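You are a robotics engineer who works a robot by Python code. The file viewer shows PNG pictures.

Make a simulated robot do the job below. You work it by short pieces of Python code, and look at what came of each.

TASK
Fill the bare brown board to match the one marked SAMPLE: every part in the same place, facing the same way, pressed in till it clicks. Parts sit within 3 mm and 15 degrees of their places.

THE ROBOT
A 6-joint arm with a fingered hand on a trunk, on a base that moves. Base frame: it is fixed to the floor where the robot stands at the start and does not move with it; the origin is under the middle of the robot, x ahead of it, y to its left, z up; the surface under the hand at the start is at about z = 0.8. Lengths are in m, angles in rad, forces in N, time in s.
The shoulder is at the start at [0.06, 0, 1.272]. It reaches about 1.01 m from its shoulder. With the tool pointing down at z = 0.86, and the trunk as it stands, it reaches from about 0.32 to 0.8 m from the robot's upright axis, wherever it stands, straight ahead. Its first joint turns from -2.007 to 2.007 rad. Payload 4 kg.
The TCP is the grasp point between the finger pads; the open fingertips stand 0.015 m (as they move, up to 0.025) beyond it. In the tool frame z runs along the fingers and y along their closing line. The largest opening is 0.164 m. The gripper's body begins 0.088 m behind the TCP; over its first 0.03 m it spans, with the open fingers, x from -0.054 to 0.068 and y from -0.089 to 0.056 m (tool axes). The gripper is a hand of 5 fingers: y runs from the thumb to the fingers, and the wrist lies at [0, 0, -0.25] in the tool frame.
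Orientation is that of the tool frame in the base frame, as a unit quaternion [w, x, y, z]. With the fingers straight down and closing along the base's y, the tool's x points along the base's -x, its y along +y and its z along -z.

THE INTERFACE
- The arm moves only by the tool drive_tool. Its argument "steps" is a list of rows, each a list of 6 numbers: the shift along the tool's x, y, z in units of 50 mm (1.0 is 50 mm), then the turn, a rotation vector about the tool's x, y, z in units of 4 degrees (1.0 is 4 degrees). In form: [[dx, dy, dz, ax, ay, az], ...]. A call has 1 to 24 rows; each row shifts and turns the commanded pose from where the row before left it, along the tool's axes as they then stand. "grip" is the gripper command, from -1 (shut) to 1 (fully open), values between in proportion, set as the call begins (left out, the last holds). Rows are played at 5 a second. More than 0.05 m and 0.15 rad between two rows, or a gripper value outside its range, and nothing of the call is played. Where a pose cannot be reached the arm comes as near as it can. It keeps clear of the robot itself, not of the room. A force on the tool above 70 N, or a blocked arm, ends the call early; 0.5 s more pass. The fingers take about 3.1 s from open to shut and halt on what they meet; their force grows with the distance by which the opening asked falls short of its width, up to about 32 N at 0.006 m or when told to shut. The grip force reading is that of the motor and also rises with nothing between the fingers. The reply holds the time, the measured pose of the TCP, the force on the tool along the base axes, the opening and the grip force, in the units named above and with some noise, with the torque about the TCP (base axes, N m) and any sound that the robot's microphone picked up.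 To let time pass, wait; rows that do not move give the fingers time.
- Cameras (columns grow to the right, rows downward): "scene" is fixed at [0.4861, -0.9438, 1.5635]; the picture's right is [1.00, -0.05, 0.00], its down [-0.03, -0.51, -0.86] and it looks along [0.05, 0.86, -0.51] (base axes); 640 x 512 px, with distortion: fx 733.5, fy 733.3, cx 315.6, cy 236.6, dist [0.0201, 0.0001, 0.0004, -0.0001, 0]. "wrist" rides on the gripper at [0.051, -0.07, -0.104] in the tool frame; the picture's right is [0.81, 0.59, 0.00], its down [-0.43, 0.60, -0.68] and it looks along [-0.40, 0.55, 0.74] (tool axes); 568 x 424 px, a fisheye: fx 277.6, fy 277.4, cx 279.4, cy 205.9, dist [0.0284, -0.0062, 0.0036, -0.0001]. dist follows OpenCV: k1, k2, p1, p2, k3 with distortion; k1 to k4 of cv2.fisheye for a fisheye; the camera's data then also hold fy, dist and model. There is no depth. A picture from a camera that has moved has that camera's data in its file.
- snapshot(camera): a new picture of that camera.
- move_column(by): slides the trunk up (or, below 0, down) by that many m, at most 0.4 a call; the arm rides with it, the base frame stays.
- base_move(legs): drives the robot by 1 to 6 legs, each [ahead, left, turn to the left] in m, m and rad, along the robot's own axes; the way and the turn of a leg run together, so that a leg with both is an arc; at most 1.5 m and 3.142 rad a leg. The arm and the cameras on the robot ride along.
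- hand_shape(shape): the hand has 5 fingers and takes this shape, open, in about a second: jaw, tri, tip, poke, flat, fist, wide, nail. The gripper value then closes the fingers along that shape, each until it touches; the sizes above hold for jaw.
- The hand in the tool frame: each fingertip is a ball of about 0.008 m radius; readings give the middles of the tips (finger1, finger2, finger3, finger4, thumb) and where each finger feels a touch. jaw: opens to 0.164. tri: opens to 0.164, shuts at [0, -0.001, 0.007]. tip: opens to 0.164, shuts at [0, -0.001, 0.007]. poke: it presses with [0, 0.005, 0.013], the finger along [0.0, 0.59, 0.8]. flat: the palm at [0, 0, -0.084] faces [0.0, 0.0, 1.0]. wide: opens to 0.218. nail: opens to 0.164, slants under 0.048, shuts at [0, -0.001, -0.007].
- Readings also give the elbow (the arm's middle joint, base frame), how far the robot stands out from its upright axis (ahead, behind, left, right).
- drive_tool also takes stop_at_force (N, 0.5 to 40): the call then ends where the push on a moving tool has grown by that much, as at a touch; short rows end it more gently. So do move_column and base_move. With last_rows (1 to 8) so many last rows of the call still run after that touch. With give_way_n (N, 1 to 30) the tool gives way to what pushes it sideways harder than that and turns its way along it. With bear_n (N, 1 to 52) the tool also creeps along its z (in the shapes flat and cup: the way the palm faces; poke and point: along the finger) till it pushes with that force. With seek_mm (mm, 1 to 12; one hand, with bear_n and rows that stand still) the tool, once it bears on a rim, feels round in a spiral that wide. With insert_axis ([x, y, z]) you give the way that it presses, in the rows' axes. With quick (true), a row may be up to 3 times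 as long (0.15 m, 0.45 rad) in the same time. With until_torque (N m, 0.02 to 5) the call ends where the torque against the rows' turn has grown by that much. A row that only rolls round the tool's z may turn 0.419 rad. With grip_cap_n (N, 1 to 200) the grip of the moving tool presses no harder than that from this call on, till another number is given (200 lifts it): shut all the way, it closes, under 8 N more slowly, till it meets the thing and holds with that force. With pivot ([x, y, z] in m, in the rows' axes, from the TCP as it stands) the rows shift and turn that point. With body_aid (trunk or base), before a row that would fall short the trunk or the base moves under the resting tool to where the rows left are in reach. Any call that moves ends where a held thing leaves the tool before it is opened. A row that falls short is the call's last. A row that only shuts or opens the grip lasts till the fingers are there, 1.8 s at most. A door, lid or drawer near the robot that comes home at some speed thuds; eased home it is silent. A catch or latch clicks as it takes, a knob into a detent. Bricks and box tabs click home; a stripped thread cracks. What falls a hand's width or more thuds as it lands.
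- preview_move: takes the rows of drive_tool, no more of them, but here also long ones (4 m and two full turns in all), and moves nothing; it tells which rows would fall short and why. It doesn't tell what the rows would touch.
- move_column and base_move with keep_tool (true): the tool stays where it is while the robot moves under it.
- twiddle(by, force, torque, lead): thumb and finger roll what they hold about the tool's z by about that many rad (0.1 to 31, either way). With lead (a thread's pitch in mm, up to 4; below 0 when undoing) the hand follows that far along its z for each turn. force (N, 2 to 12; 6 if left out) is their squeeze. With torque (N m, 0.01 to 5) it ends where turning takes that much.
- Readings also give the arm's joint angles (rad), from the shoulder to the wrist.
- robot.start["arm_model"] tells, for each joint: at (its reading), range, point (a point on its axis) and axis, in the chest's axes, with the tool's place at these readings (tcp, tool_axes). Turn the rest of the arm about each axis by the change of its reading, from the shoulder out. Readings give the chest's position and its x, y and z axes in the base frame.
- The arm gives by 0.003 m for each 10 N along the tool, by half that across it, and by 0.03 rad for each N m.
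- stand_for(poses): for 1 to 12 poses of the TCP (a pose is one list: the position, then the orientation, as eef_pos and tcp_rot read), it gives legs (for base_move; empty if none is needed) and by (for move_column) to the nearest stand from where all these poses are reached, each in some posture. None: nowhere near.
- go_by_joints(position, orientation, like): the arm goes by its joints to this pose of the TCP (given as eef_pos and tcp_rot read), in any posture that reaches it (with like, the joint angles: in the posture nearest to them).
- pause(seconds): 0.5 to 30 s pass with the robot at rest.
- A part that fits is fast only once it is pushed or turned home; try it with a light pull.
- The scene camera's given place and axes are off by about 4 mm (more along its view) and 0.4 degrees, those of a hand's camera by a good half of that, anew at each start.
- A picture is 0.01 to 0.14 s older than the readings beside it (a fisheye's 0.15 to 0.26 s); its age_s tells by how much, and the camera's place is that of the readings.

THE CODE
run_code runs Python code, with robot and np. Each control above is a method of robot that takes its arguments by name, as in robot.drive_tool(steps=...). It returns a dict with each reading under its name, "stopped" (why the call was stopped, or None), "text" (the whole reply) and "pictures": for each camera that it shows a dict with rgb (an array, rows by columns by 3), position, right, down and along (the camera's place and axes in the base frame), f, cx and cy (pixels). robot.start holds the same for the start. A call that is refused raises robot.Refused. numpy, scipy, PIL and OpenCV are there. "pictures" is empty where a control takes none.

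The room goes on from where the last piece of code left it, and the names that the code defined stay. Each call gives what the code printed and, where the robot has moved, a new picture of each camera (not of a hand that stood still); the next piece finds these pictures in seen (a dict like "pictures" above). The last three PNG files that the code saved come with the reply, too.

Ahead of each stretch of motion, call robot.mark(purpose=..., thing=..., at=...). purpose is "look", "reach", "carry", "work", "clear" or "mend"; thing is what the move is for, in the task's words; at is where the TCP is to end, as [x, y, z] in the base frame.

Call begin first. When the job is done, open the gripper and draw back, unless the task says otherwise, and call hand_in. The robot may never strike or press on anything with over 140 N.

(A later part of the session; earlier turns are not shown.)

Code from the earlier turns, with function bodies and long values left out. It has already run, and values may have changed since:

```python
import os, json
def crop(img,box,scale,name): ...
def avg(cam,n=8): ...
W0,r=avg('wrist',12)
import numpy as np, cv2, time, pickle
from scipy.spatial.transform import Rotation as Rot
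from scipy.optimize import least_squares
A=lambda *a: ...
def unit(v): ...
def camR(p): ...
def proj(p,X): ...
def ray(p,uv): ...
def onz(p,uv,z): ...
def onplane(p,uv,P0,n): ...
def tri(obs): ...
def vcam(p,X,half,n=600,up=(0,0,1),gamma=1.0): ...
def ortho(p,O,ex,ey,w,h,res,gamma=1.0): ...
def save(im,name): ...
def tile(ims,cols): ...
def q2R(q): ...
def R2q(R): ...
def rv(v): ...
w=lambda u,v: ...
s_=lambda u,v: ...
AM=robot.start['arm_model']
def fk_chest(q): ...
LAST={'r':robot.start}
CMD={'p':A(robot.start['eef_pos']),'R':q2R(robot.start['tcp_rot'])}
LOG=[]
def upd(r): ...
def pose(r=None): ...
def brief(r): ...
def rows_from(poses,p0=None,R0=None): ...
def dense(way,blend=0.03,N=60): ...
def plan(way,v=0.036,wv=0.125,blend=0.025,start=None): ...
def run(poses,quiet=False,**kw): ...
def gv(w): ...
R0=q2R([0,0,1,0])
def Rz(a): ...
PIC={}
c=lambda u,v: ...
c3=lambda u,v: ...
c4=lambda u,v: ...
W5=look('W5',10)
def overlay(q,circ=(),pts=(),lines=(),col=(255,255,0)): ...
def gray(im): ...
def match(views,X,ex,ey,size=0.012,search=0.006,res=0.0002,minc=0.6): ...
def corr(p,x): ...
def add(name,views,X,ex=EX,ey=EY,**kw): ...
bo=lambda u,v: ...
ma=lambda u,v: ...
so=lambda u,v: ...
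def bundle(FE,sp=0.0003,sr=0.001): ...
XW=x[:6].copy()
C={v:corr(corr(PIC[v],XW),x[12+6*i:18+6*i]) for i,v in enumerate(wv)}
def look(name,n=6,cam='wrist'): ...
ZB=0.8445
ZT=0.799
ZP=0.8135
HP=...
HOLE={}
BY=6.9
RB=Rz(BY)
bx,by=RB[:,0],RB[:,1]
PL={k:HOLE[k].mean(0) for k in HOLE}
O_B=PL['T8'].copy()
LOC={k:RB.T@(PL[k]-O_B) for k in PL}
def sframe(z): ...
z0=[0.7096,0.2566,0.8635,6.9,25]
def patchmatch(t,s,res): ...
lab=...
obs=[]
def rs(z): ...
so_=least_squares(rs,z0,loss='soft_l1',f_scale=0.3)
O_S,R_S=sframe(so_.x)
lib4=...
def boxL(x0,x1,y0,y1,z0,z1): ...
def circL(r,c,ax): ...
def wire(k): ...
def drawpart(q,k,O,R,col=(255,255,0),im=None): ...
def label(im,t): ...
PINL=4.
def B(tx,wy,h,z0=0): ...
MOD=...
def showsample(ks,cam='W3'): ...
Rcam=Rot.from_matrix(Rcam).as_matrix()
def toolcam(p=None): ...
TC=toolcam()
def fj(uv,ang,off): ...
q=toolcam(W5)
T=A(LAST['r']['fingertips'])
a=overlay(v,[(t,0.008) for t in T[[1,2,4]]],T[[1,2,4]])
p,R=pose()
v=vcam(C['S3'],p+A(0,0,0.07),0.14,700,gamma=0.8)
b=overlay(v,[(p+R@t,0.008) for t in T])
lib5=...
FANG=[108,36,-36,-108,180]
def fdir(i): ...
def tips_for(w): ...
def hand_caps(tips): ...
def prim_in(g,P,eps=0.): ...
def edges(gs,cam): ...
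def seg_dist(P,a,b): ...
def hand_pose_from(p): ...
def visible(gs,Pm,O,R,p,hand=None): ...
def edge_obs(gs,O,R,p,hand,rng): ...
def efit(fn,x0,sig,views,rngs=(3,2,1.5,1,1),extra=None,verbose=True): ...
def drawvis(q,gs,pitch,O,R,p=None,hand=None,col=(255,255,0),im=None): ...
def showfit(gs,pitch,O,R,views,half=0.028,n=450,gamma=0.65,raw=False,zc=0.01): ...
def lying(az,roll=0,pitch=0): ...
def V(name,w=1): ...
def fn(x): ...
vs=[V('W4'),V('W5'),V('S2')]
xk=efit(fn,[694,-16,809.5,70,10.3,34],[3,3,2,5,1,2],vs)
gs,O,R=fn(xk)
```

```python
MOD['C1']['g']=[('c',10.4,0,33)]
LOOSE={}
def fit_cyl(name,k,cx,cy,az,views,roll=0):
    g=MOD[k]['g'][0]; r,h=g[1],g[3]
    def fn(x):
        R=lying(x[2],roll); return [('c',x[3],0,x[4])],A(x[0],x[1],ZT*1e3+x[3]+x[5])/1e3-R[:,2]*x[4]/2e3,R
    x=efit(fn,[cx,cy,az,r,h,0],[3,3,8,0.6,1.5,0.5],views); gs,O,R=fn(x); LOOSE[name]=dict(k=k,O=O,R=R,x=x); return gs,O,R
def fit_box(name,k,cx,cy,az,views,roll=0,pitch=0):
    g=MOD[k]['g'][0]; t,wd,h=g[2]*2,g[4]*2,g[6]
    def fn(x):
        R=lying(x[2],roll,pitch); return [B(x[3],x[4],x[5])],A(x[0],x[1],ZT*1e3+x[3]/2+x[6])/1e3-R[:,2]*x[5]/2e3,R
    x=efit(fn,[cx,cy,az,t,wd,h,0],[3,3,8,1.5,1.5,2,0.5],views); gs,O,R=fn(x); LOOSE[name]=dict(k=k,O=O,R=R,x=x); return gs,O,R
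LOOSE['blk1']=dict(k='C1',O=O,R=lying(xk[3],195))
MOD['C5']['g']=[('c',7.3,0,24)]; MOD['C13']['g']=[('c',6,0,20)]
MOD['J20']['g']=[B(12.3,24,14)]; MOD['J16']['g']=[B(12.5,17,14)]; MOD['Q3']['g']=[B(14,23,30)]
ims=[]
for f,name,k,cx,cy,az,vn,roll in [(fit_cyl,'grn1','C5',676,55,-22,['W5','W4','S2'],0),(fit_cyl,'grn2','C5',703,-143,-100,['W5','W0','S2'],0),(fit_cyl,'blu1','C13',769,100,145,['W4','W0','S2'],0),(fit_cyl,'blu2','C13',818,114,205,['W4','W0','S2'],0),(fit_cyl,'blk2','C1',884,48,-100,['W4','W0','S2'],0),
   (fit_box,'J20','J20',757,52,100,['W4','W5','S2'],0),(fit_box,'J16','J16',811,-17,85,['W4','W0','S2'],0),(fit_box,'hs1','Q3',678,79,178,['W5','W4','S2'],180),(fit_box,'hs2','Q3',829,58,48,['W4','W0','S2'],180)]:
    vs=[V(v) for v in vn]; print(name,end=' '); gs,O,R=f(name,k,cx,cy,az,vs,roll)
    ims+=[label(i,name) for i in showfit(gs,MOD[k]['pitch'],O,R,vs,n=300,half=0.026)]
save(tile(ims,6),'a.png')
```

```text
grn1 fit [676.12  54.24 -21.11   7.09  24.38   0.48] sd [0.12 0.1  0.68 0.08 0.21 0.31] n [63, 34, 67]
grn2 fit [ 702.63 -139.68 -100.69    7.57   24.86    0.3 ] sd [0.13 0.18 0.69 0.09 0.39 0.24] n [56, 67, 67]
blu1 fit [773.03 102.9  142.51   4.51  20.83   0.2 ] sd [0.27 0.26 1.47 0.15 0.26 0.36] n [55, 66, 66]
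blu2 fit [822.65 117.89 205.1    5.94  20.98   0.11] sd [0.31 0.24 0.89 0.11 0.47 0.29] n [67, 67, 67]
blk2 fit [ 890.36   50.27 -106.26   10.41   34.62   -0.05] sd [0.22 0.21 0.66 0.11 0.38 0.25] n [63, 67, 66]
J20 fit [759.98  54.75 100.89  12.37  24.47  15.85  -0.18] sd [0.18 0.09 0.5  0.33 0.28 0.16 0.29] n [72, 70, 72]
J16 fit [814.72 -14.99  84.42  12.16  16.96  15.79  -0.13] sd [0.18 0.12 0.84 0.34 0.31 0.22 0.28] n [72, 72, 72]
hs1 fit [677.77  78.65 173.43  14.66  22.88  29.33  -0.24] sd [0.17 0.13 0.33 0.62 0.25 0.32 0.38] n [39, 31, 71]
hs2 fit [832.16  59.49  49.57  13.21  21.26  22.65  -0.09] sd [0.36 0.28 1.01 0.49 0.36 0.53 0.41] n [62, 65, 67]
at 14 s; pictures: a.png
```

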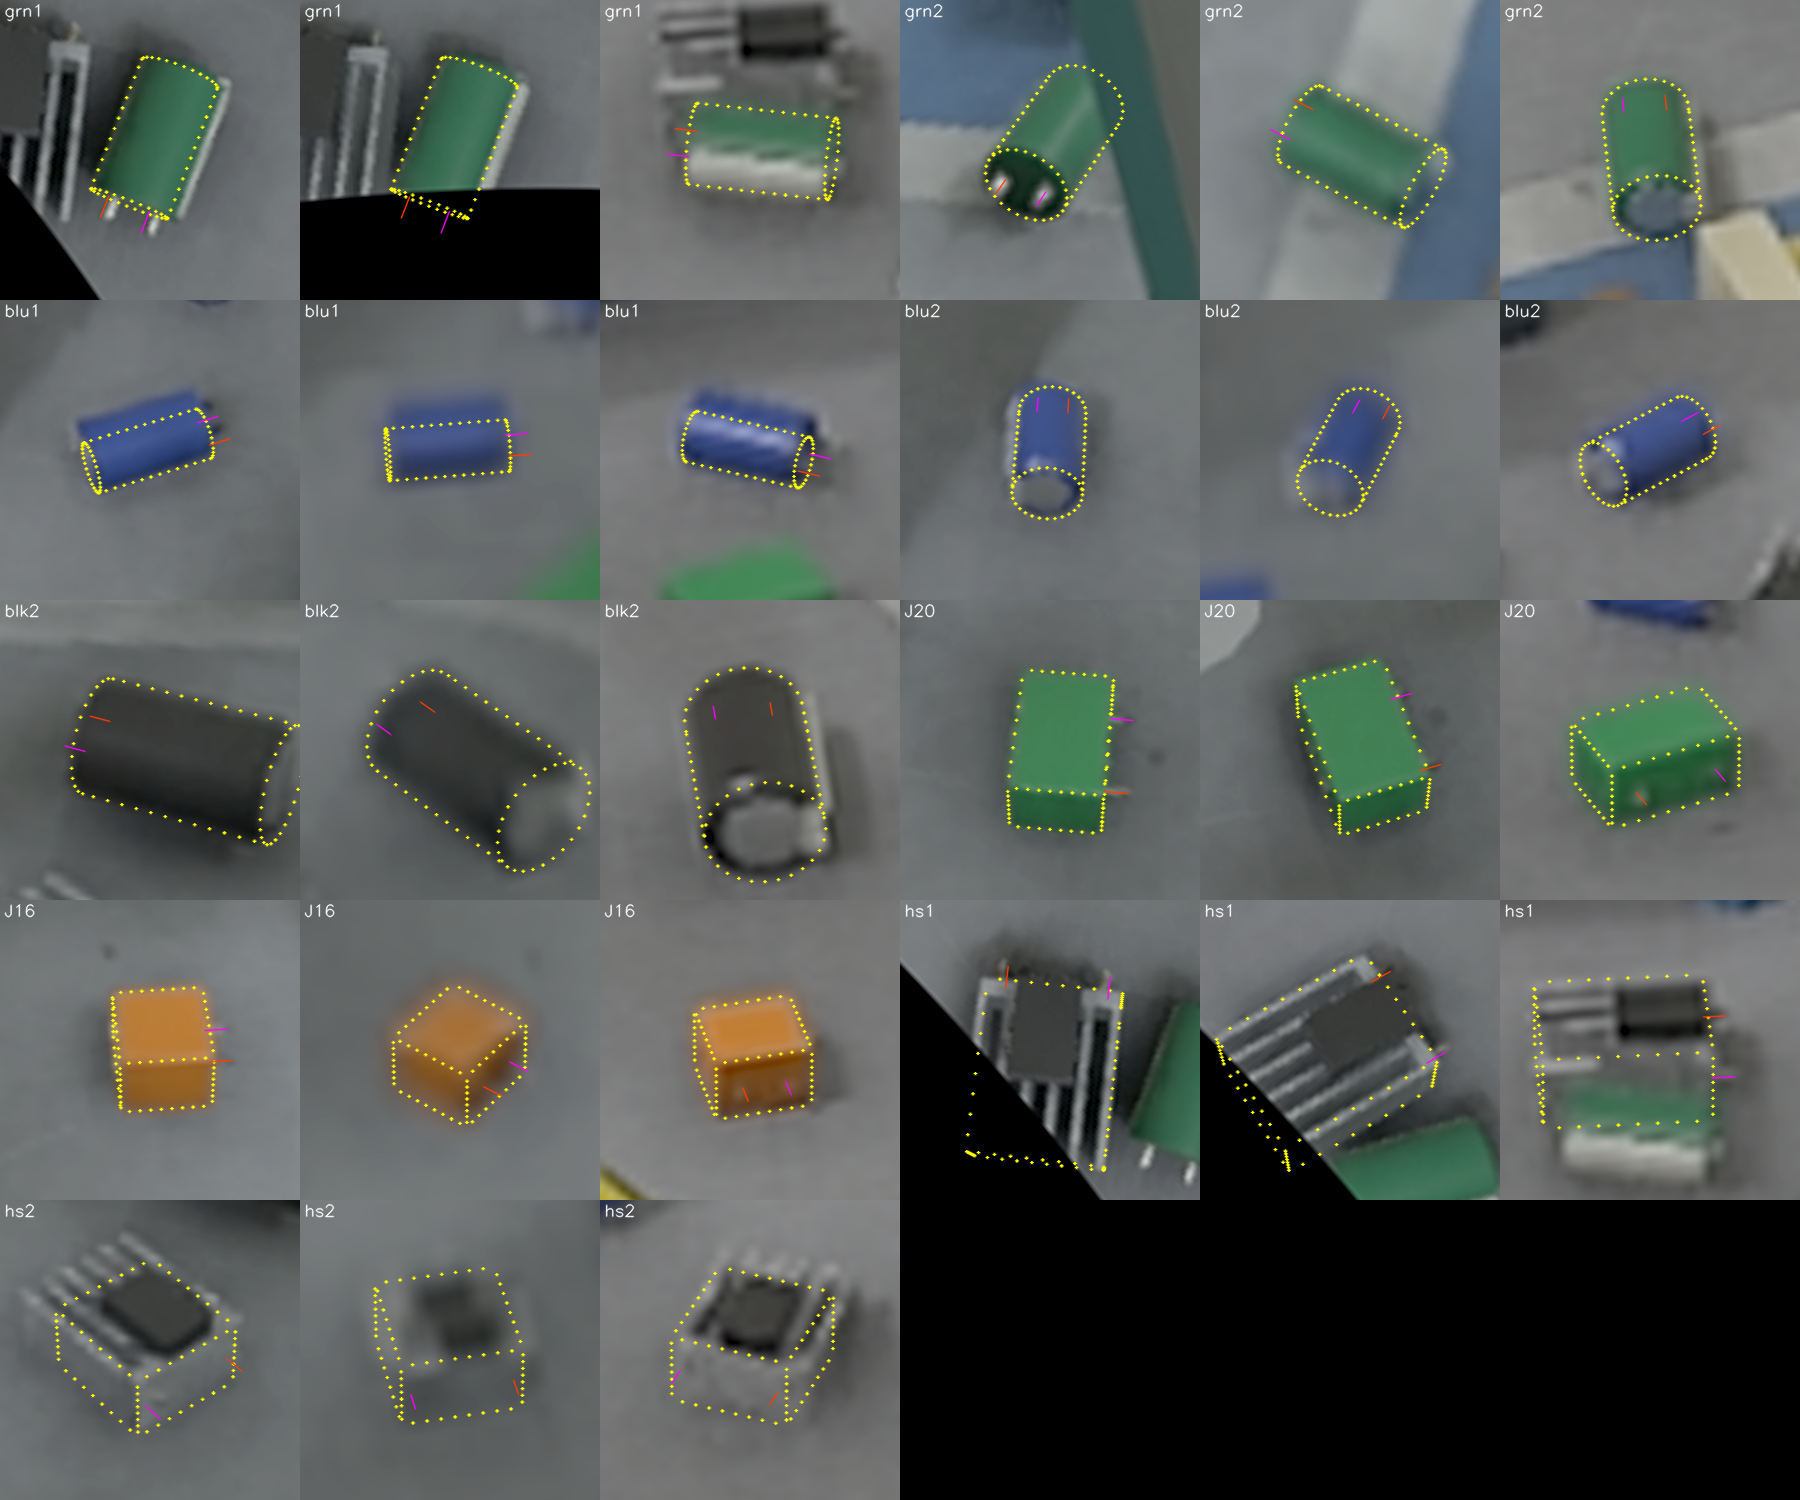

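```python
LOOSE['blu1']['O']=LOOSE['blu1']['O']+A(0.001,0.001,0.0013)
MOD['C1']['g']=[('c',10.4,0,33.5)]; MOD['C5']['g']=[('c',7.4,0,24.6)]; MOD['C13']['g']=[('c',6,0,21)]
MOD['J20']['g']=[B(12.3,24.3,15.8)]; MOD['J16']['g']=[B(12.3,16.9,15.8)]; MOD['Q3']['g']=[B(14.6,23,30)]
def rough(name,k,cx,cy,az,up=False):
    g=MOD[k]['g']; 
    if up: LOOSE[name]=dict(k=k,O=A(cx,cy,ZT*1e3+4)/1e3,R=Rz(az))
    else:
        R=lying(az); h=max(q[6] if q[0]=='b' else q[2]+q[1] for q in g); LOOSE[name]=dict(k=k,O=A(cx,cy,ZT*1e3+g[0][2]+0.5)/1e3-R[:,2]*h/2e3,R=R)
rough('T8','T8',776,-80,20,True); rough('L6','L6',552,292,40,True); rough('V12','V12',714,137,35); rough('K18','K18',383,-125,130); rough('F17','F17',355,55,55)
rough('D7','D7',387,103,-35); rough('tor1','L9',527,120,90); rough('tor2','L9',603,132,190); rough('C11','C11',344,236,187)
LOOSE['blu3']=dict(k='C13',O=A(0.578,0.138,0.805),R=lying(215))
lib6=r'''
JI=[0,1,3,4,5,6]; JR=A(AM['range'])
def ik(p,R,q0=None,dz=0.,base=None):
    r=LAST['r']; cp=A(r['chest position'])+A(0,0,dz); cR=A(r['chest axes']).T
    if base is not None: cp=cp+A(base[0],base[1],0); cR=Rz(base[2])@cR
    q=A(r['joint angles']) if q0 is None else A(q0); pc=cR.T@(p-cp); Rc=cR.T@R
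    def f(z):
        qq=q.copy(); qq[JI]=z; t,Rr,_=fk_chest(qq); return np.r_[(t-pc)*5,Rot.from_matrix(Rr@Rc.T).as_rotvec()]
    so=least_squares(f,q[JI],method='lm',max_nfev=200); qq=q.copy(); qq[JI]=so.x
    marg=np.minimum(qq-JR[:,0],JR[:,1]-qq)[JI]
    return qq,np.linalg.norm(so.fun),marg.min()
def ikpath(poses,q0=None,dz=0.,base=None):
    q=q0; worst=(9,None,None); err=0
    for i,(p,R) in enumerate(poses):
        q,e,m=ik(p,R,q,dz,base); err=max(err,e)
        if m<worst[0]: worst=(round(m,2),i,np.round(q,2))
    return q,round(err,4),worst
def HR(az,tilt=0,side=0):
    """hand whose +y points along azimuth az, leaning by tilt toward +y"""
    return Rz(az-90)@R0@rv([np.radians(tilt),0,0])@rv([0,np.radians(side),0])
def w23(d): return 2*((d/2+0.008)/0.5878-0.008)
def pin23(w): return A(0,0.809*(w/2+0.008),0.007)
def sdbox(P,O,R,lo,hi):
    L=(P-O)@R; c=(A(lo)+A(hi))/2; q=abs(L-c)-(A(hi)-A(lo))/2
    return np.linalg.norm(np.maximum(q,0),axis=-1)+np.minimum(q.max(-1),0)
def sdpart(P,k,O,R):
    L=(P-O)@R*1e3; d=1e9
    for g in MOD[k]['g']:
        if g[0]=='b': e=sdbox(L,0,np.eye(3),g[1::2],g[2::2])
        else:
            q=np.stack([np.hypot(L[:,0],L[:,1])-g[1],abs(L[:,2]-(g[2]+g[3])/2)-(g[3]-g[2])/2] if g[0]=='c' else [np.hypot(L[:,1],L[:,2]-g[2])-g[1],abs(L[:,0])-g[3]/2],-1)
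            e=np.linalg.norm(np.maximum(q,0),axis=-1)+np.minimum(q.max(-1),0)
        d=np.minimum(d,e)
    return d/1e3
def world():
    W={'table':lambda P:sdbox(P,A(0.3741,-0.3011,ZT),RB,(-0.006,-1,-0.04),(0.6,1.5,0)),
       'plate':lambda P:sdbox(P,PLATE,RB,(-0.25,-0.23,-0.02),(0,0,0)),
       'board':lambda P:sdbox(P,O_B,RB,(-0.1,-0.121,-0.05),(0.065,0.121,0)),
       'sample':lambda P:sdbox(P,O_S,R_S,(-0.1,-0.115,-0.15),(0.115,0.115,0)),
       'wall':lambda P:sdbox(P,A(0.945,0.0464,ZT),RB,(0,-1,0),(0.5,1,1)),
       'poster2':lambda P:sdbox(P,A(0.7778,-0.1458,ZT),RB@rv([0,np.radians(29.5),0]),(0,-0.42,0),(0.01,0,0.305)),
       'poster1':lambda P:sdbox(P,A(0.6975,0.479,ZT),RB@rv([0,np.radians(29.5),0]),(0,0,0),(0.01,0.42,0.305)),
       'bin':lambda P:sdbox(P,A(0.3045,0.428,ZT),RB,(-0.005,-0.005,0),(0.135,0.17,0.05)),
       'battery':lambda P:sdbox(P,A(0.527,0.603,ZT),RB,(-0.03,-0.005,0),(0.03,0.08,0.10)),
       'lantern':lambda P:sdbox(P,A(0.36,0.67,ZT),RB,(0,0,0),(0.11,0.11,0.3)),
       'pcb':lambda P:sdbox(P,A(0.70,-0.16,ZT),RB,(-0.085,-0.2,0),(0.012,0,0.028))}
    for k in LOC: W['s'+k]=lambda P,k=k:sdpart(P,k,O_S+R_S@LOC[k],R_S)
    for n,o in LOOSE.items(): W[n]=lambda P,o=o:sdpart(P,o['k'],o['O'],o['R'])
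    for k in DONE: W['b'+k]=lambda P,k=k:sdpart(P,k,PL[k],RB)
    return W
def hand_pts(tips):
    P=[];r=[];nm=[]
    for j,(a,b,rad) in enumerate(hand_caps(tips)):
        for s in np.linspace(0,1,5):
            P.append(a+s*(b-a)); r.append(0.008 if (j<15 and j%3==0 and s==0) else rad); nm.append(['f1','f2','f3','f4','th','body'][j//3]+'.'+str(j%3))
    return np.array(P),np.array(r),nm
def clear(poses,w,skip=(),n=4,tips=None):
    P,r,nm=hand_pts(tips_for(w) if tips is None else tips); X=np.concatenate([p+P@R.T for p,R in poses]); rr=np.tile(r,len(poses)); out=[]
    for k,f in world().items():
        if k in skip: continue
        d=f(X)-rr; i=d.argmin(); out.append((round(float(d[i])*1e3,1),k,nm[i%len(P)],int(i//len(P))))
    return sorted(out)[:n]
'''
open('lib6.py','w').write(lib6); exec(lib6)
DONE=[]; PLATE=A(0.6182,0.1169,ZP)
o=LOOSE['blk1']; az=np.degrees(np.arctan2(o['R'][1,2],o['R'][0,2])); print(az)
wc=w23(0.0208); P=o['O']+o['R'][:,2]*0.027
for tilt in (5,10):
    R=HR(az+180,tilt); p=P-R@pin23(wc)
    print(tilt,p,clear([(p,R)],wc+0.012)); 
    print(ik(p,R,A(LAST['r']['joint angles'])+A(0,0,0,0,0,0,1.5)))
R=HR(186.9,50); P2=PLATE-by*0.16+bx*0.02+A(0,0,0.02); p=P2-R@pin23(wc); print(p,clear([(p,R)],wc,skip=['blk1']),ik(p,R,A(0,1,0,1.5,0,0,2.9)))
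R=HR(186.9,45); p=PL['C1']+A(0,0,0.027)-R@pin23(wc); print(p,clear([(p,R)],wc,skip=['blk1']),ik(p,R,A(-.5,1,0,1.5,0,0,-2.5)))
R=HR(6.9,20); p=PL['C1']+A(0,0,0.027)-R@pin23(wc); print(p,clear([(p,R)],wc,skip=['blk1']),ik(p,R,A(-.5,1,0,1.5,0,0.5,0.5)))
```

```text
66.92405818256715
5 [0.7144 0.0325 0.8185] [(1.9, 'table', 'f2.0', 0), (3.5, 'blk1', 'f3.0', 0), (10.7, 'plate', 'f4.0', 0), (11.1, 'J20', 'th.0', 0)]
(array([-0.0179,  1.2548,  0.    ,  1.1619,  0.1259,  0.6919,  1.8958]), np.float64(1.3182307769483381e-15), np.float64(0.7217859110153777))
10 [0.7141 0.0317 0.8207] [(1.5, 'table', 'f2.0', 0), (3.5, 'blk1', 'f2.0', 0), (12.8, 'J20', 'th.0', 0), (15.4, 'plate', 'f4.0', 0)]
(array([0.0144, 1.2348, 0.    , 1.2081, 0.2702, 0.6486, 1.7473]), np.float64(1.8007671655138596e-15), np.float64(0.7650708104377719))
[ 0.6681 -0.0382  0.8574] [(14.0, 'plate', 'f2.1', 0), (26.5, 'table', 'f2.0', 0), (57.7, 'pcb', 'f1.0', 0), (67.1, 'grn1', 'f3.0', 0)] (array([  0.1481,   1.0528,   0.    ,   1.9476,  75.0907,  -0.7384, -72.2003]), np.float64(1.2595054348393534e-14), np.float64(-72.22831986001981))
[0.4943 0.3597 0.8944] [(19.0, 'board', 'f2.0', 0), (50.9, 'bin', 'f3.2', 0), (64.5, 'table', 'f2.0', 0), (77.6, 'L6', 'f2.0', 0)] (array([  -0.9191,    0.9078,    0.    ,    2.0235, -105.8284,   -0.6538,  103.4248]), np.float64(2.7492380059258618e-14), np.float64(-102.96607540332221))
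[0.4602 0.3556 0.8867] [(19.0, 'board', 'f2.0', 0), (51.2, 'bin', 'f1.0', 0), (64.5, 'table', 'f2.0', 0), (72.1, 'L6', 'f3.1', 0)] (array([-0.6463,  1.0455,  0.    ,  1.4281,  0.2077,  0.9818,  0.3829]), np.float64(8.658896319425309e-16), np.float64(0.43196645024775704))
at 14 s; pictures: none, as the robot has not moved
```

```python
lib7=r'''
def wrapq(q):
    return q
def ik(p,R,q0=None,dz=0.,base=None):
    r=LAST['r']; cp=A(r['chest position'])+A(0,0,dz); cR=A(r['chest axes']).T
    if base is not None: cp=cp+A(base[0],base[1],0); cR=Rz(base[2])@cR
    q=A(r['joint angles']) if q0 is None else A(q0).copy(); pc=cR.T@(p-cp); Rc=cR.T@R
    def f(qq):
        t,Rr,_=fk_chest(qq); return np.r_[(t-pc)*4,Rot.from_matrix(Rr@Rc.T).as_rotvec()]
    for it in range(60):
        e=f(q)
        if np.linalg.norm(e)<2e-4: break
        J=np.array([(f(q+np.eye(7)[j]*1e-5)-e)/1e-5 for j in JI]).T
        d=-J.T@np.linalg.solve(J@J.T+np.eye(6)*4e-4,e); q[JI]+=d*min(1,0.3/abs(d).max())
    marg=np.minimum(q-JR[:,0],JR[:,1]-q)[JI]
    return q,np.linalg.norm(f(q)),marg.min()
def check(ps,w,skip=(),n=4):
    q,e,worst=ikpath(ps); print(len(ps),'rows; q',np.round(q,2),'err',e,'worst',worst); print('  clear',clear(ps,w,skip,n))
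def swing(P0,a0,t0,P1,a1,t1,pin,n=None,lift=None):
    """way points for the pinch point going P0->P1 while azimuth and lean change"""
    n=n or max(2,int(abs(a1-a0)/15)+1,int(abs(t1-t0)/8)+1); W=[]
    for s in np.arange(1,n+1)/n:
        R=HR(a0+s*(a1-a0),t0+s*(t1-t0)); W.append((P0+s*(P1-P0)-R@pin,R))
    return W
def at(P,az,tilt,pin,side=0):
    R=HR(az,tilt,side); return (A(P)-R@pin,R)
def feel(r):
    print({k:v for k,v in r.items() if k in ('fingertips','mean force','moment') })
def azof(v): return float(np.degrees(np.arctan2(v[1],v[0])))
'''
open('lib7.py','w').write(lib7); exec(lib7)
o=LOOSE['blk1']; AZ=azof(o['R'][:,2])+180; wc=w23(0.0208); pin=pin23(wc); Pg=o['O']+o['R'][:,2]*0.0265
way=[at(Pg+A(0,0,0.03),AZ,6,pin)]
ps=plan(way); check(ps,wc+0.012)
robot.mark(purpose='reach',thing='black capacitor',at=list(at(Pg,AZ,6,pin)[0]))
r=run(ps,grip=gv(wc+0.013))
look('W6'); 
def fn(x): return MOD['C1']['g'],A(x[0],x[1],x[2])/1e3,lying(x[3],195)
vs=[V('W6'),V('W4'),V('W5')]
xk=efit(fn,[694.2,-15,809.4,67],[3,3,2,5],vs)
gs,O,R=fn(xk)
save(tile(showfit(gs,10,O,R,vs[:1],raw=True,zc=0.015,half=0.04),2),'a.png')
```

```text
15 rows; q [-0.01  1.18  0.    1.22  0.15  0.7   1.87] err 0.0002 worst (np.float64(0.63), 3, array([0.  , 1.13, 0.  , 1.23, 0.04, 0.78, 0.68]))
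  clear [(18.3, 'blk1', 'f3.0', 13), (19.7, 'sample', 'f1.0', 3), (27.1, 'sC10', 'f1.0', 1), (31.5, 'J20', 'th.0', 14)]
t 17.0 p [0.7124 0.0305 0.8492] err mm [-1.8 -1.4  0.2] deg [-0.1  0.1 -0.2] F [0.2, -0.2, 0.3] w 0.0597 gf 0.1 stop None {"joints allow a turn about the tool's z of": [1.047, -4.887]}
fit [692.78 -14.57 813.42  67.06] sd [0.27 0.19 0.66 0.46] n [4, 52, 47]
at 17 s; pictures: scene, wrist, a.png
```

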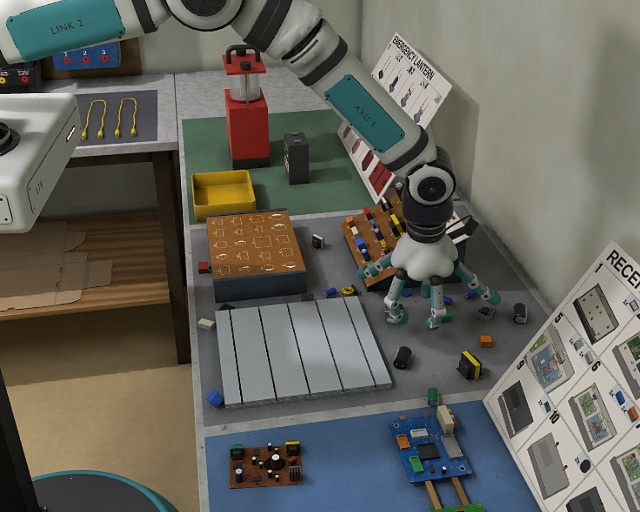

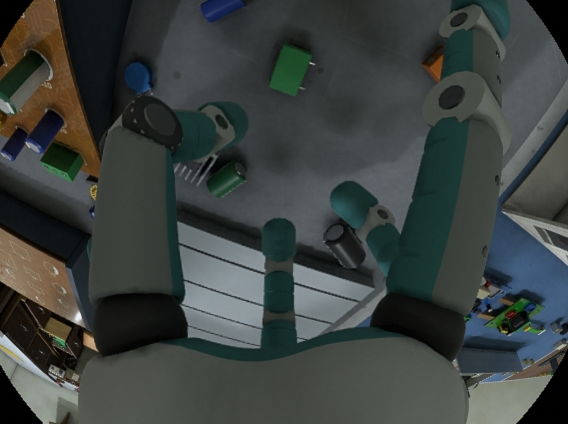

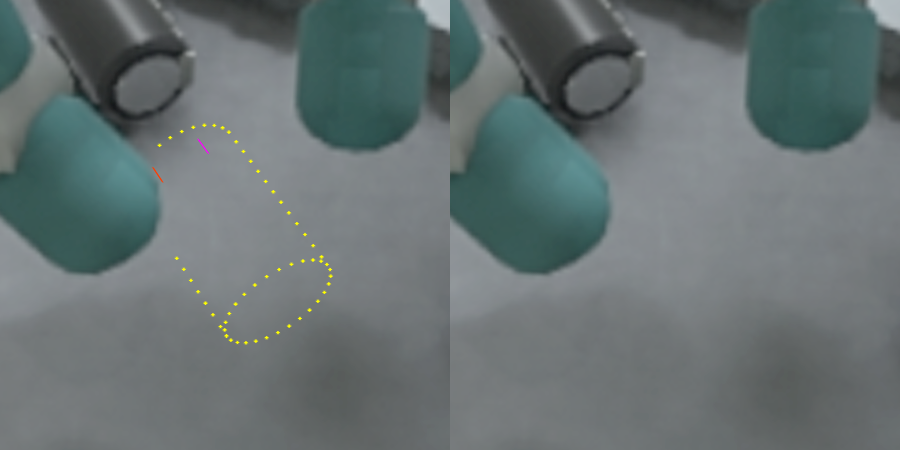

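```python
print(r['text'])
look('S4',8,'scene')
a=vcam(C['S3'],(0.71,0.02,0.83),0.15,700,gamma=0.8)['rgb']; b=vcam(C['S4'],(0.71,0.02,0.83),0.15,700,gamma=0.8)['rgb']
save(tile([a,b],2),'a.png')
for p,R in ps[::2]: print(p, np.round((p+tips_for(0.05)@R.T)[[1,2,4]].ravel(),3))
print(os.listdir('pics')[-10:])
```

```text
t: 17.0
eef_pos: [0.7124, 0.0305, 0.8492]
tcp_rot: [-0.05, 0.978, -0.201, 0.01]
wrist_force: [0.2, -0.2, 0.3]
moment: [0.02, -0.01, 0.02]
width: 0.0597
grasp_force: 0.1
shape: tip
fingertips: [[0.1105, -0.0362, -0.0085], [0.022, 0.0312, 0.0064], [-0.0217, 0.0303, 0.0069], [-0.1114, -0.0353, -0.0087], [0.0006, -0.0376, 0.0065]]
joint angles: [-0.01, 1.169, 0.0, 1.234, 0.147, 0.7, 1.876]
elbow: [0.4014, 0.0011, 1.373]
joints allow a turn about the tool's z of: [1.047, -4.887]
trunk travel left (down, up): [-0.8, 0.19]
robot x, y, heading: [0.0, 0.0025, -0.002]
stands out: [0.842, 0.308, 0.308, 0.308]
chest position: [0.003, 0.0015, 1.2722]
chest axes: [[1.0, 0.0, -0.0023], [0.0, 1.0, -0.001], [0.0023, 0.001, 1.0]]
[0.7053 0.0009 0.884 ] [ 0.737  0.01   0.877  0.723 -0.027  0.877  0.674  0.013  0.877]
[0.7065 0.0052 0.8791] [ 0.739  0.007  0.872  0.718 -0.026  0.871  0.679  0.024  0.873]
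[0.7079 0.0101 0.8736] [ 0.74   0.003  0.866  0.711 -0.022  0.865  0.686  0.035  0.868]
[0.7093 0.0149 0.8682] [ 0.739  0.001  0.86   0.705 -0.017  0.859  0.694  0.044  0.863]
[0.7107 0.0197 0.8628] [ 0.736 -0.001  0.854  0.698 -0.01   0.854  0.703  0.052  0.858]
[0.712  0.0245 0.8574] [ 0.731 -0.002  0.848  0.692 -0.001  0.848  0.713  0.058  0.853]
[0.7134 0.0293 0.8519] [ 0.725 -0.001  0.842  0.688  0.009  0.842  0.722  0.062  0.848]
[0.7142 0.0319 0.849 ] [0.722 0.001 0.839 0.686 0.016 0.839 0.727 0.063 0.845]
['134_wrist.json', '099_wrist.json', '093_wrist.png', '043_scene.png', '061_wrist.json', '082_scene.json', '012_scene.json', '067_wrist.json', '085_scene.json', '070_wrist.png']
at 17 s; pictures: a.png
```

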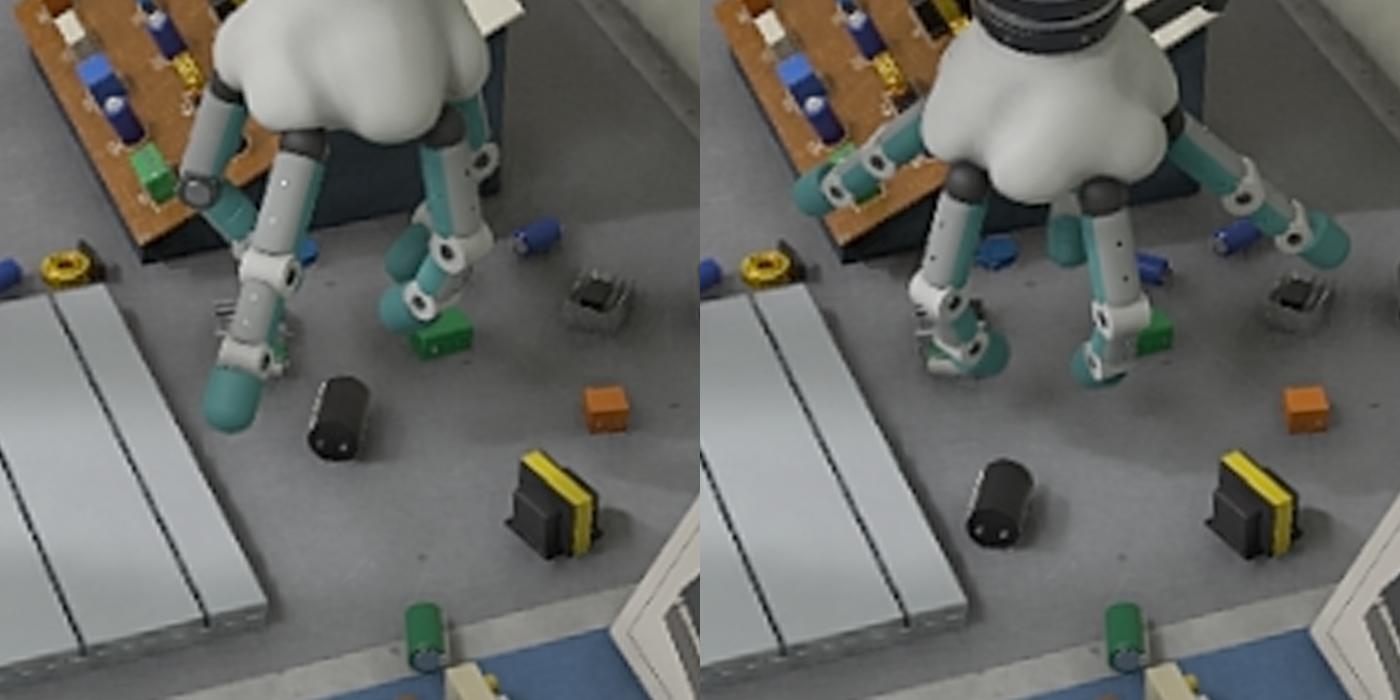

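```python
look('W7'); 
print(np.abs(C['W7']['rgb'].astype(int)-C['W6']['rgb']).max(), C['W7']['position']-C['W6']['position'])
print(onz(C['S4'],(402,358),0.8095))
def fn(x): return MOD['C1']['g'],A(x[0],x[1],x[2])/1e3,lying(x[3],195)
vs=[V('W7'),V('S4')]
xk=efit(fn,[668,-65,809.4,63],[3,3,0.5,5],vs,rngs=(5,4,3,2,1.5,1))
gs,O,R=fn(xk)
save(tile(showfit(gs,10,O,R,vs,raw=True,zc=0.015,half=0.03,n=400),4),'a.png')
print(open('now.json').read()[:600])
```

```text
10 [0. 0. 0.]
[ 0.6716 -0.0528  0.8095]
fit [665.15 -67.38 809.93  67.05] sd [0.25 0.22 0.2  0.75] n [37, 67]
{"scene": "pics/136_scene", "wrist": "pics/136_wrist"}
at 17 s; pictures: a.png
```

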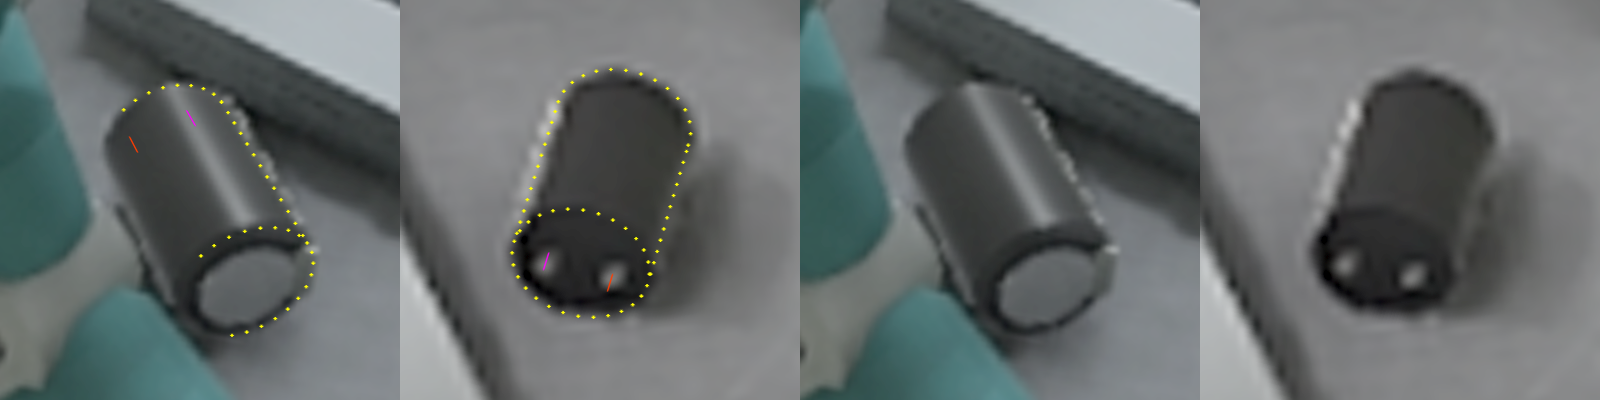

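```python
o=LOOSE['blk1']; o['O']=A(xk[0],xk[1],809.5)/1e3; o['R']=R
AZ=azof(o['R'][:,2])+180; Pg=o['O']+o['R'][:,2]*0.0265+A(0,0,0.0007)
def err(): 
    p=robot.snapshot(camera='wrist')['pictures']['wrist']; hp,hR=hand_pose_from(corr(p,XW)); return hp,hR
hp,hR=err(); print(hp-CMD['p'],np.degrees(Rot.from_matrix(hR@CMD['R'].T).as_rotvec()))
way=[at(Pg+A(0,0,0.026),AZ,6,pin),at(Pg+A(0,0,0.004),AZ,6,pin)]
ps=plan(way,v=0.02,blend=0.012); check(ps,wc+0.013)
robot.mark(purpose='mend',thing='black capacitor',at=list(at(Pg,AZ,6,pin)[0]))
r=run(ps)
look('W8'); hp,hR=hand_pose_from(C['W8']); print(hp-CMD['p'],np.degrees(Rot.from_matrix(hR@CMD['R'].T).as_rotvec()))
vs=[V('W8'),V('W7',0.5)]
xk=efit(fn,xk,[2,2,0.5,3],vs)
gs,O,R=fn(xk)
save(tile(showfit(gs,10,O,R,vs[:1],raw=True,zc=0.015,half=0.035,n=450),2),'a.png')
```

```text
[-0.0002  0.0004  0.0004] [-0.0959  0.0575 -0.1079]
6 rows; q [0.07 1.18 0.   1.32 0.17 0.62 1.76] err 0.0001 worst (np.float64(0.72), 0, array([-0.  ,  1.17,  0.  ,  1.24,  0.15,  0.69,  1.86]))
  clear [(4.2, 'blk1', 'f3.0', 5), (4.9, 'plate', 'f3.0', 5), (6.7, 'table', 'f2.0', 5), (19.9, 'J16', 'f1.0', 5)]
t 19.4 p [ 0.6845 -0.0217  0.8258] err mm [-0.5 -1.2  2. ] deg [-0.1  0.1 -0.2] F [0.5, 0.0, -1.3] w 0.0597 gf 0.1 stop None {"joints allow a turn about the tool's z of": [1.222, -4.712]}
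[-0.0017  0.0011  0.0015] [-0.0524  0.0212 -0.2006]
fit [662.94 -66.69 810.02  64.3 ] sd [0.4  0.27 0.43 0.68] n [43, 41]
at 19 s; pictures: scene, wrist, a.png
```

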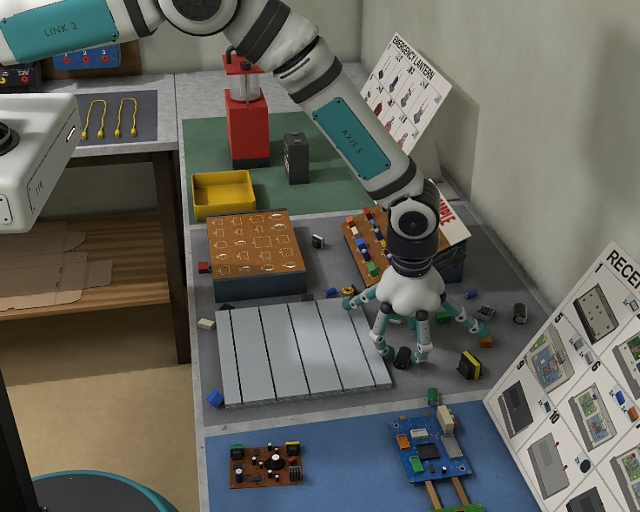

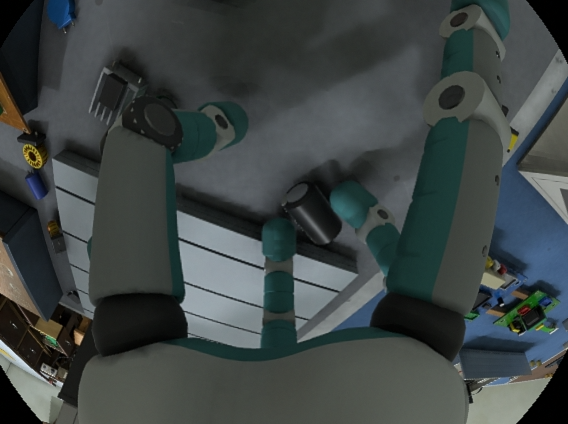

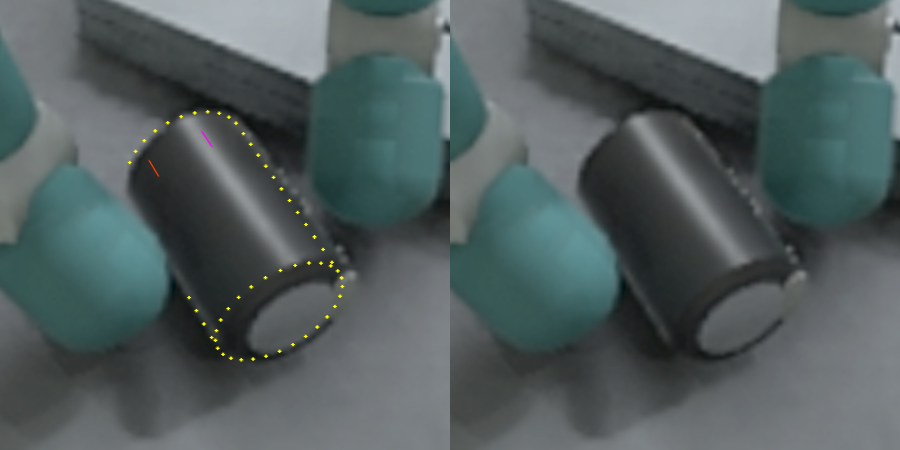

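```python
p,R_=pose(r); pc=r['pictures']['wrist']
print('same reply',R_.T@(pc['position']-p), pc['position'], PIC['W8']['position'])
print(seen['wrist']['position'])
import glob
for f in sorted(glob.glob('pics/*wrist.json'))[-4:]: print(f,open(f).read()[:300])
print(r['joint angles'], r['chest position'])
for L in LOG:
    cp=A(L['chest position']); cR=A(L['chest axes']).T; t,Rr,_=fk_chest(A(L['joint angles'])); print(np.round((cp+cR@t-A(L['eef_pos']))*1e3,1))
```

```text
Traceback (most recent call last):
  File "code26", line 1, in <module>
    p,R_=pose(r); pc=r['pictures']['wrist']
                     ~~~~~~~~~~~~~^^^^^^^^^
KeyError: 'wrist'
at 19 s; pictures: none, as the robot has not moved
```

```python
print(r['pictures'].keys())
print(PIC['W8']['position'], seen['wrist']['position'], robot.snapshot(camera='wrist')['pictures']['wrist']['position'])
for L in LOG:
    cp=A(L['chest position']); cR=A(L['chest axes']).T; t,Rr,_=fk_chest(A(L['joint angles'])); print(L['t'],np.round((cp+cR@t-A(L['eef_pos']))*1e3,1))
for k in ['W0','W1','W2','W3','W4','W5','W6','W8']:
    p=PIC[k]; print(k,np.round(p['R'].T@(p['position']-p['tcp'])*1e3,1), np.round(np.degrees(Rot.from_matrix(camR(p)@p['R']@Rcam.T).as_rotvec()),2))
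```

```text
dict_keys([])
[0.7534 0.0147 0.936 ] [0.7534 0.0147 0.936 ] [0.7534 0.0147 0.936 ]
0.9 [-1.8 -1.7  3.3]
4.0 [-3.1  0.1 -1.1]
5.9 [-1.  -0.8  0.9]
8.2 [-1.8  0.6 -0.1]
10.3 [-0.7 -0.1  1.9]
13.1 [-0.7  0.3  1.1]
13.6 [-1.4  0.8  1. ]
17.0 [0.3 0.4 3.3]
19.4 [-1.7 -0.1  0.8]
W0 [  50.1  -69.7 -103.8] [-0. -0.  0.]
W1 [  51.3  -67.7 -103.6] [-0.12 -0.14 -0.13]
W2 [  49.2  -68.8 -103.5] [-0.    0.05  0.05]
W3 [  51.   -69.9 -103. ] [ 0.07 -0.02 -0.01]
W4 [  52.5  -69.9 -103.9] [0.11 0.09 0.02]
W5 [  52.5  -70.7 -103.7] [ 0.06 -0.05 -0.1 ]
W6 [  51.7  -72.2 -104. ] [-0.04 -0.02  0.04]
W8 [  49.   -71.4 -103.5] [-0.09  0.05 -0.01]
at 19 s; pictures: none, as the robot has not moved
```

```python
robot.mark(purpose='reach',thing='black capacitor',at=list(at(Pg,AZ,6,pin)[0]))
r=run([at(Pg+A(0.0003,-0.0005,0.0015),AZ-1,6,pin),at(Pg+A(0.0005,-0.0008,-0.0005),AZ-1.5,6,pin)],stop_at_force=4,grip=gv(wc+0.006))
cur=(CMD['p'],CMD['R'])
r=run([cur]*5,grip=gv(wc-0.008),grip_cap_n=3); print(r['text'])
look('W9'); hp,hR=hand_pose_from(C['W9']); print(hp-CMD['p'])
vs=[V('W9')]
save(vcam(C['W9'],Pg,0.04,600,gamma=0.65)['rgb'],'a.png')
```

```text
t 20.3 p [ 0.685  -0.0217  0.8213] err mm [-1.1 -0.2  2. ] deg [-0.2  0.2  0.1] F [0.8, 0.5, 0.2] w 0.0519 gf 0.1 stop None {"joints allow a turn about the tool's z of": [1.222, -4.712]}
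t 22.2 p [ 0.685  -0.0217  0.8215] err mm [-1.1 -0.2  2.2] deg [-0.2  0.2  0.1] F [-0.4, 0.7, 0.6] w 0.0371 gf 0.0 stop None {'mean force': [-0.02, -0.03, 0.04], 'touch': [None, [0.0114, 0.0226, 0.0095], [-0.0114, 0.0216, 0.0089], None, None], "joints allow a turn about the tool's z of": [1.222, -4.712]}
t: 22.2
eef_pos: [0.685, -0.0217, 0.8215]
tcp_rot: [-0.049, 0.976, -0.211, 0.01]
wrist_force: [-0.4, 0.7, 0.6]
mean force: [-0.02, -0.03, 0.04]
moment: [-0.02, 0.02, 0.02]
width: 0.0371
grasp_force: 0.0
shape: tip
fingertips: [[0.111, -0.0362, -0.0089], [0.0174, 0.0218, 0.0072], [-0.0167, 0.0221, 0.0071], [-0.1132, -0.0362, -0.0108], [-0.0001, -0.0269, 0.0082]]
touch: [-, [0.0114, 0.0226, 0.0095], [-0.0114, 0.0216, 0.0089], -, -]
joint angles: [0.075, 1.176, 0.0, 1.321, 0.164, 0.614, 1.789]
elbow: [0.4018, -0.023, 1.3707]
joints allow a turn about the tool's z of: [1.222, -4.712]
trunk travel left (down, up): [-0.8, 0.19]
robot x, y, heading: [0.0, 0.0025, -0.002]
stands out: [0.813, 0.308, 0.308, 0.308]
chest position: [0.0029, 0.0012, 1.2722]
chest axes: [[1.0, 0.0, -0.0022], [0.0, 1.0, -0.0007], [0.0022, 0.0007, 1.0]]
[-0.0004  0.0013  0.0016]
at 22 s; pictures: scene, wrist, a.png
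```

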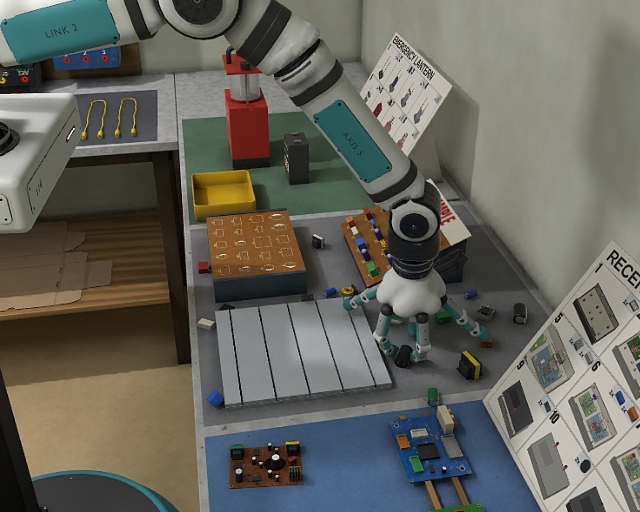

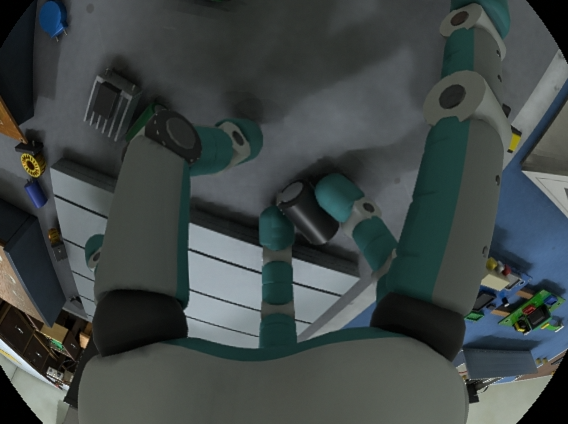

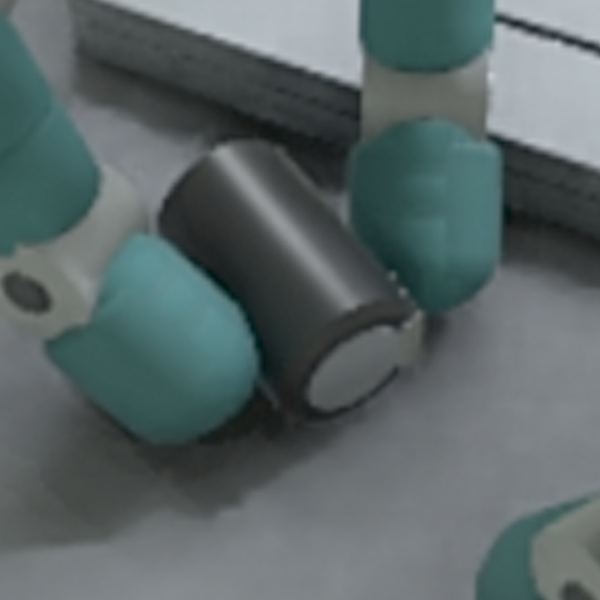

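```python
def inhand(name,k,O,R,sig=(2,2,2,8,8,8),others=(),show=True,rngs=(4,3,2,1.5,1,1),half=0.032,extra=None):
    gs=MOD[k]['g']; hh=max(g[6] if g[0]=='b' else g[3] if g[0]=='c' else g[2]+g[1] for g in gs); c0=O+R[:,2]*hh/2e3
    def fn(x):
        Rr=R@rv(np.radians(x[3:6])); return gs,c0+A(x[:3])/1e3-Rr[:,2]*hh/2e3,Rr
    vs=[V(name)]+[V(o) for o in others]
    x=efit(fn,np.zeros(6),sig,vs,rngs=rngs,extra=(lambda x:extra(*fn(x)[1:])) if extra else None); _,O2,R2=fn(x)
    hp,hR=hand_pose_from(C[name]); Ot=hR.T@(O2-hp); Rt=hR.T@R2
    print(' base',O2,'axis',R2[:,2],'| tool: base',np.round(Ot*1e3,1),'axis',Rt[:,2],'y',Rt[:,1])
    if show: save(tile(showfit(gs,MOD[k]['pitch'],O2,R2,vs,raw=True,zc=hh/2e3,half=half,n=420),2*len(vs)),'a.png')
    return O2,R2,Ot,Rt
O,R,Ot,Rt=inhand('W9','C1',O,R,sig=(2,2,0.5,5,1,0.1),show=False)
robot.mark(purpose='carry',thing='black capacitor',at=list(CMD['p']+A(0,0,0.04)))
r=run(plan([(CMD['p']+A(0,0,0.04),CMD['R'])],v=0.012)); feel(r)
look('W10'); look('S5',6,'scene'); hp,hR=hand_pose_from(C['W10'])
O,R,Ot,Rt=inhand('W10','C1',hp+hR@Ot,hR@Rt,others=['S5'])
```

```text
fit [-0.7  -2.47  0.04  0.57 -0.02 -0.  ] sd [0.44 0.33 0.48 1.59 0.91 0.1 ] n [19]
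 base [ 0.6621 -0.0691  0.8101] axis [ 0.4423  0.8969 -0.0022] | tool: base [-1.2 55.   5.3] axis [ 0.031  -0.9942  0.1025] y [-0.9655 -0.0565 -0.2546]
t 23.7 p [ 0.6842 -0.0213  0.8606] err mm [-1.9  0.2  1.3] deg [-0.1  0.   0.1] F [0.0, 0.0, 0.0] w 0.0378 gf 0.1 stop None {'touch': [None, [0.0109, 0.0236, 0.0083], [-0.0113, 0.0224, 0.009], None, None], "joints allow a turn about the tool's z of": [1.222, -4.712]}
{'moment': [0.07, 0.02, -0.01], 'fingertips': [[0.111, -0.0362, -0.0089], [0.0174, 0.0218, 0.0072], [-0.0167, 0.0221, 0.0071], [-0.1132, -0.0362, -0.0108], [-0.0001, -0.0269, 0.0082]]}
fit [ 3.49  0.42  3.92 -5.94  2.16 -0.04] sd [0.25 0.26 0.35 0.86 1.99 7.99] n [24, 52]
 base [ 0.6661 -0.0702  0.8548] axis [ 0.3406  0.9402 -0.0107] | tool: base [ 3.6 52.7  1.4] axis [-0.0789 -0.9906  0.1119] y [-0.9633  0.0465 -0.265 ]
at 24 s; pictures: scene, wrist, a.png
```

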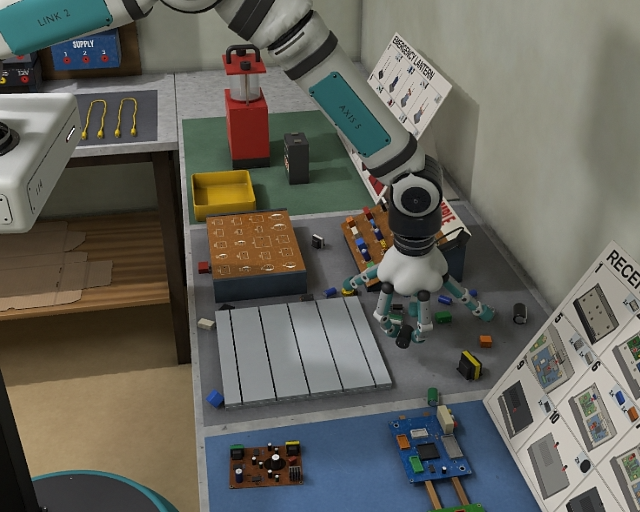

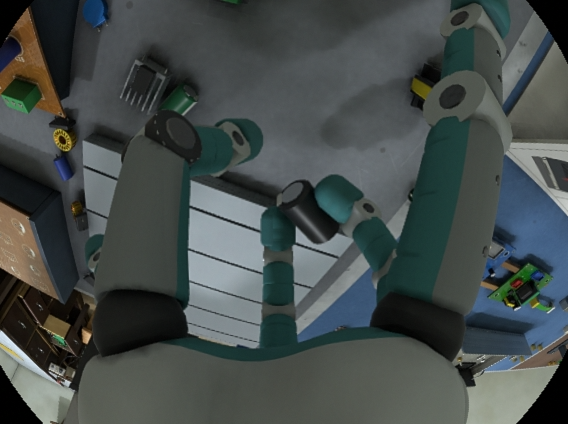

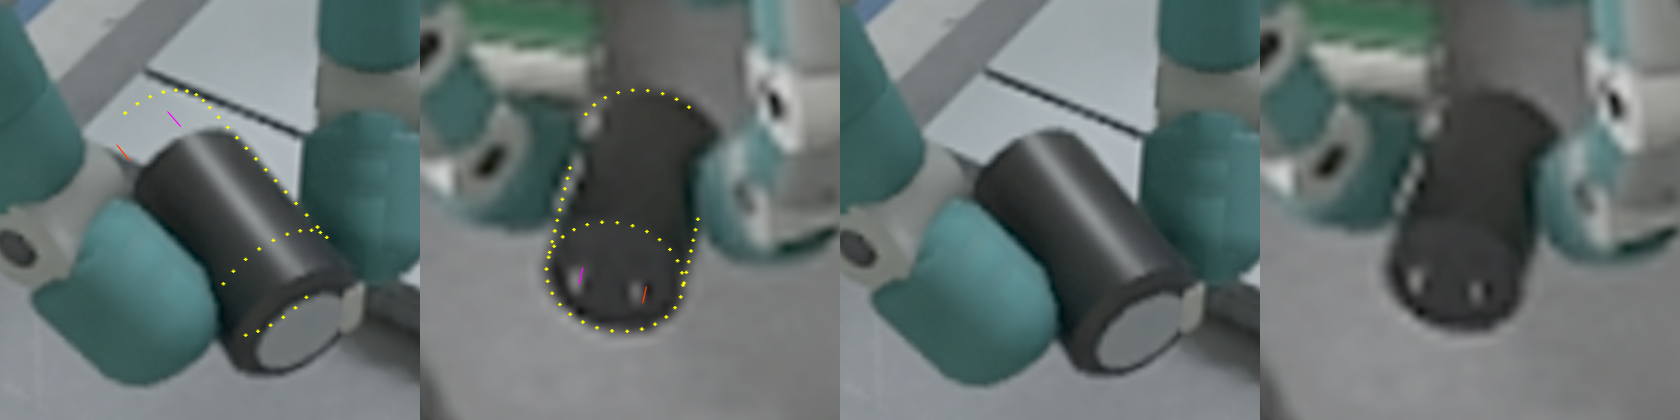

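```python
Rt0=np.array([A(0,0,0)]*3); az_=unit([0,-0.995,0.1]); ay_=unit([-0.965,-0.026,-0.26]); ay_=unit(ay_-az_*(ay_@az_)); Rt0=np.stack([np.cross(ay_,az_),ay_,az_],1)
O,R,Ot,Rt=inhand('W10','C1',hp+hR@A(0,0.048,0.007),hR@Rt0,others=['S5'],sig=(2,2,2,4,4,0.1),rngs=(5,4,3,2,1.5,1))
pinw=hp+hR@A(0,0.022,0.007); print('pinch in part',R.T@(pinw-O))
```

```text
fit [ 0.68  1.17  0.57 -0.23  4.63 -0.  ] sd [0.25 0.18 0.31 0.68 0.78 0.1 ] n [36, 48]
 base [ 0.6661 -0.0628  0.8516] axis [ 0.3895  0.918  -0.0754] | tool: base [ 0.6 46.4  5.3] axis [-0.0251 -0.9841  0.1763] y [-0.9653 -0.0223 -0.2606]
pinch in part [-0.0025  0.0006  0.0243]
at 24 s; pictures: a.png
```

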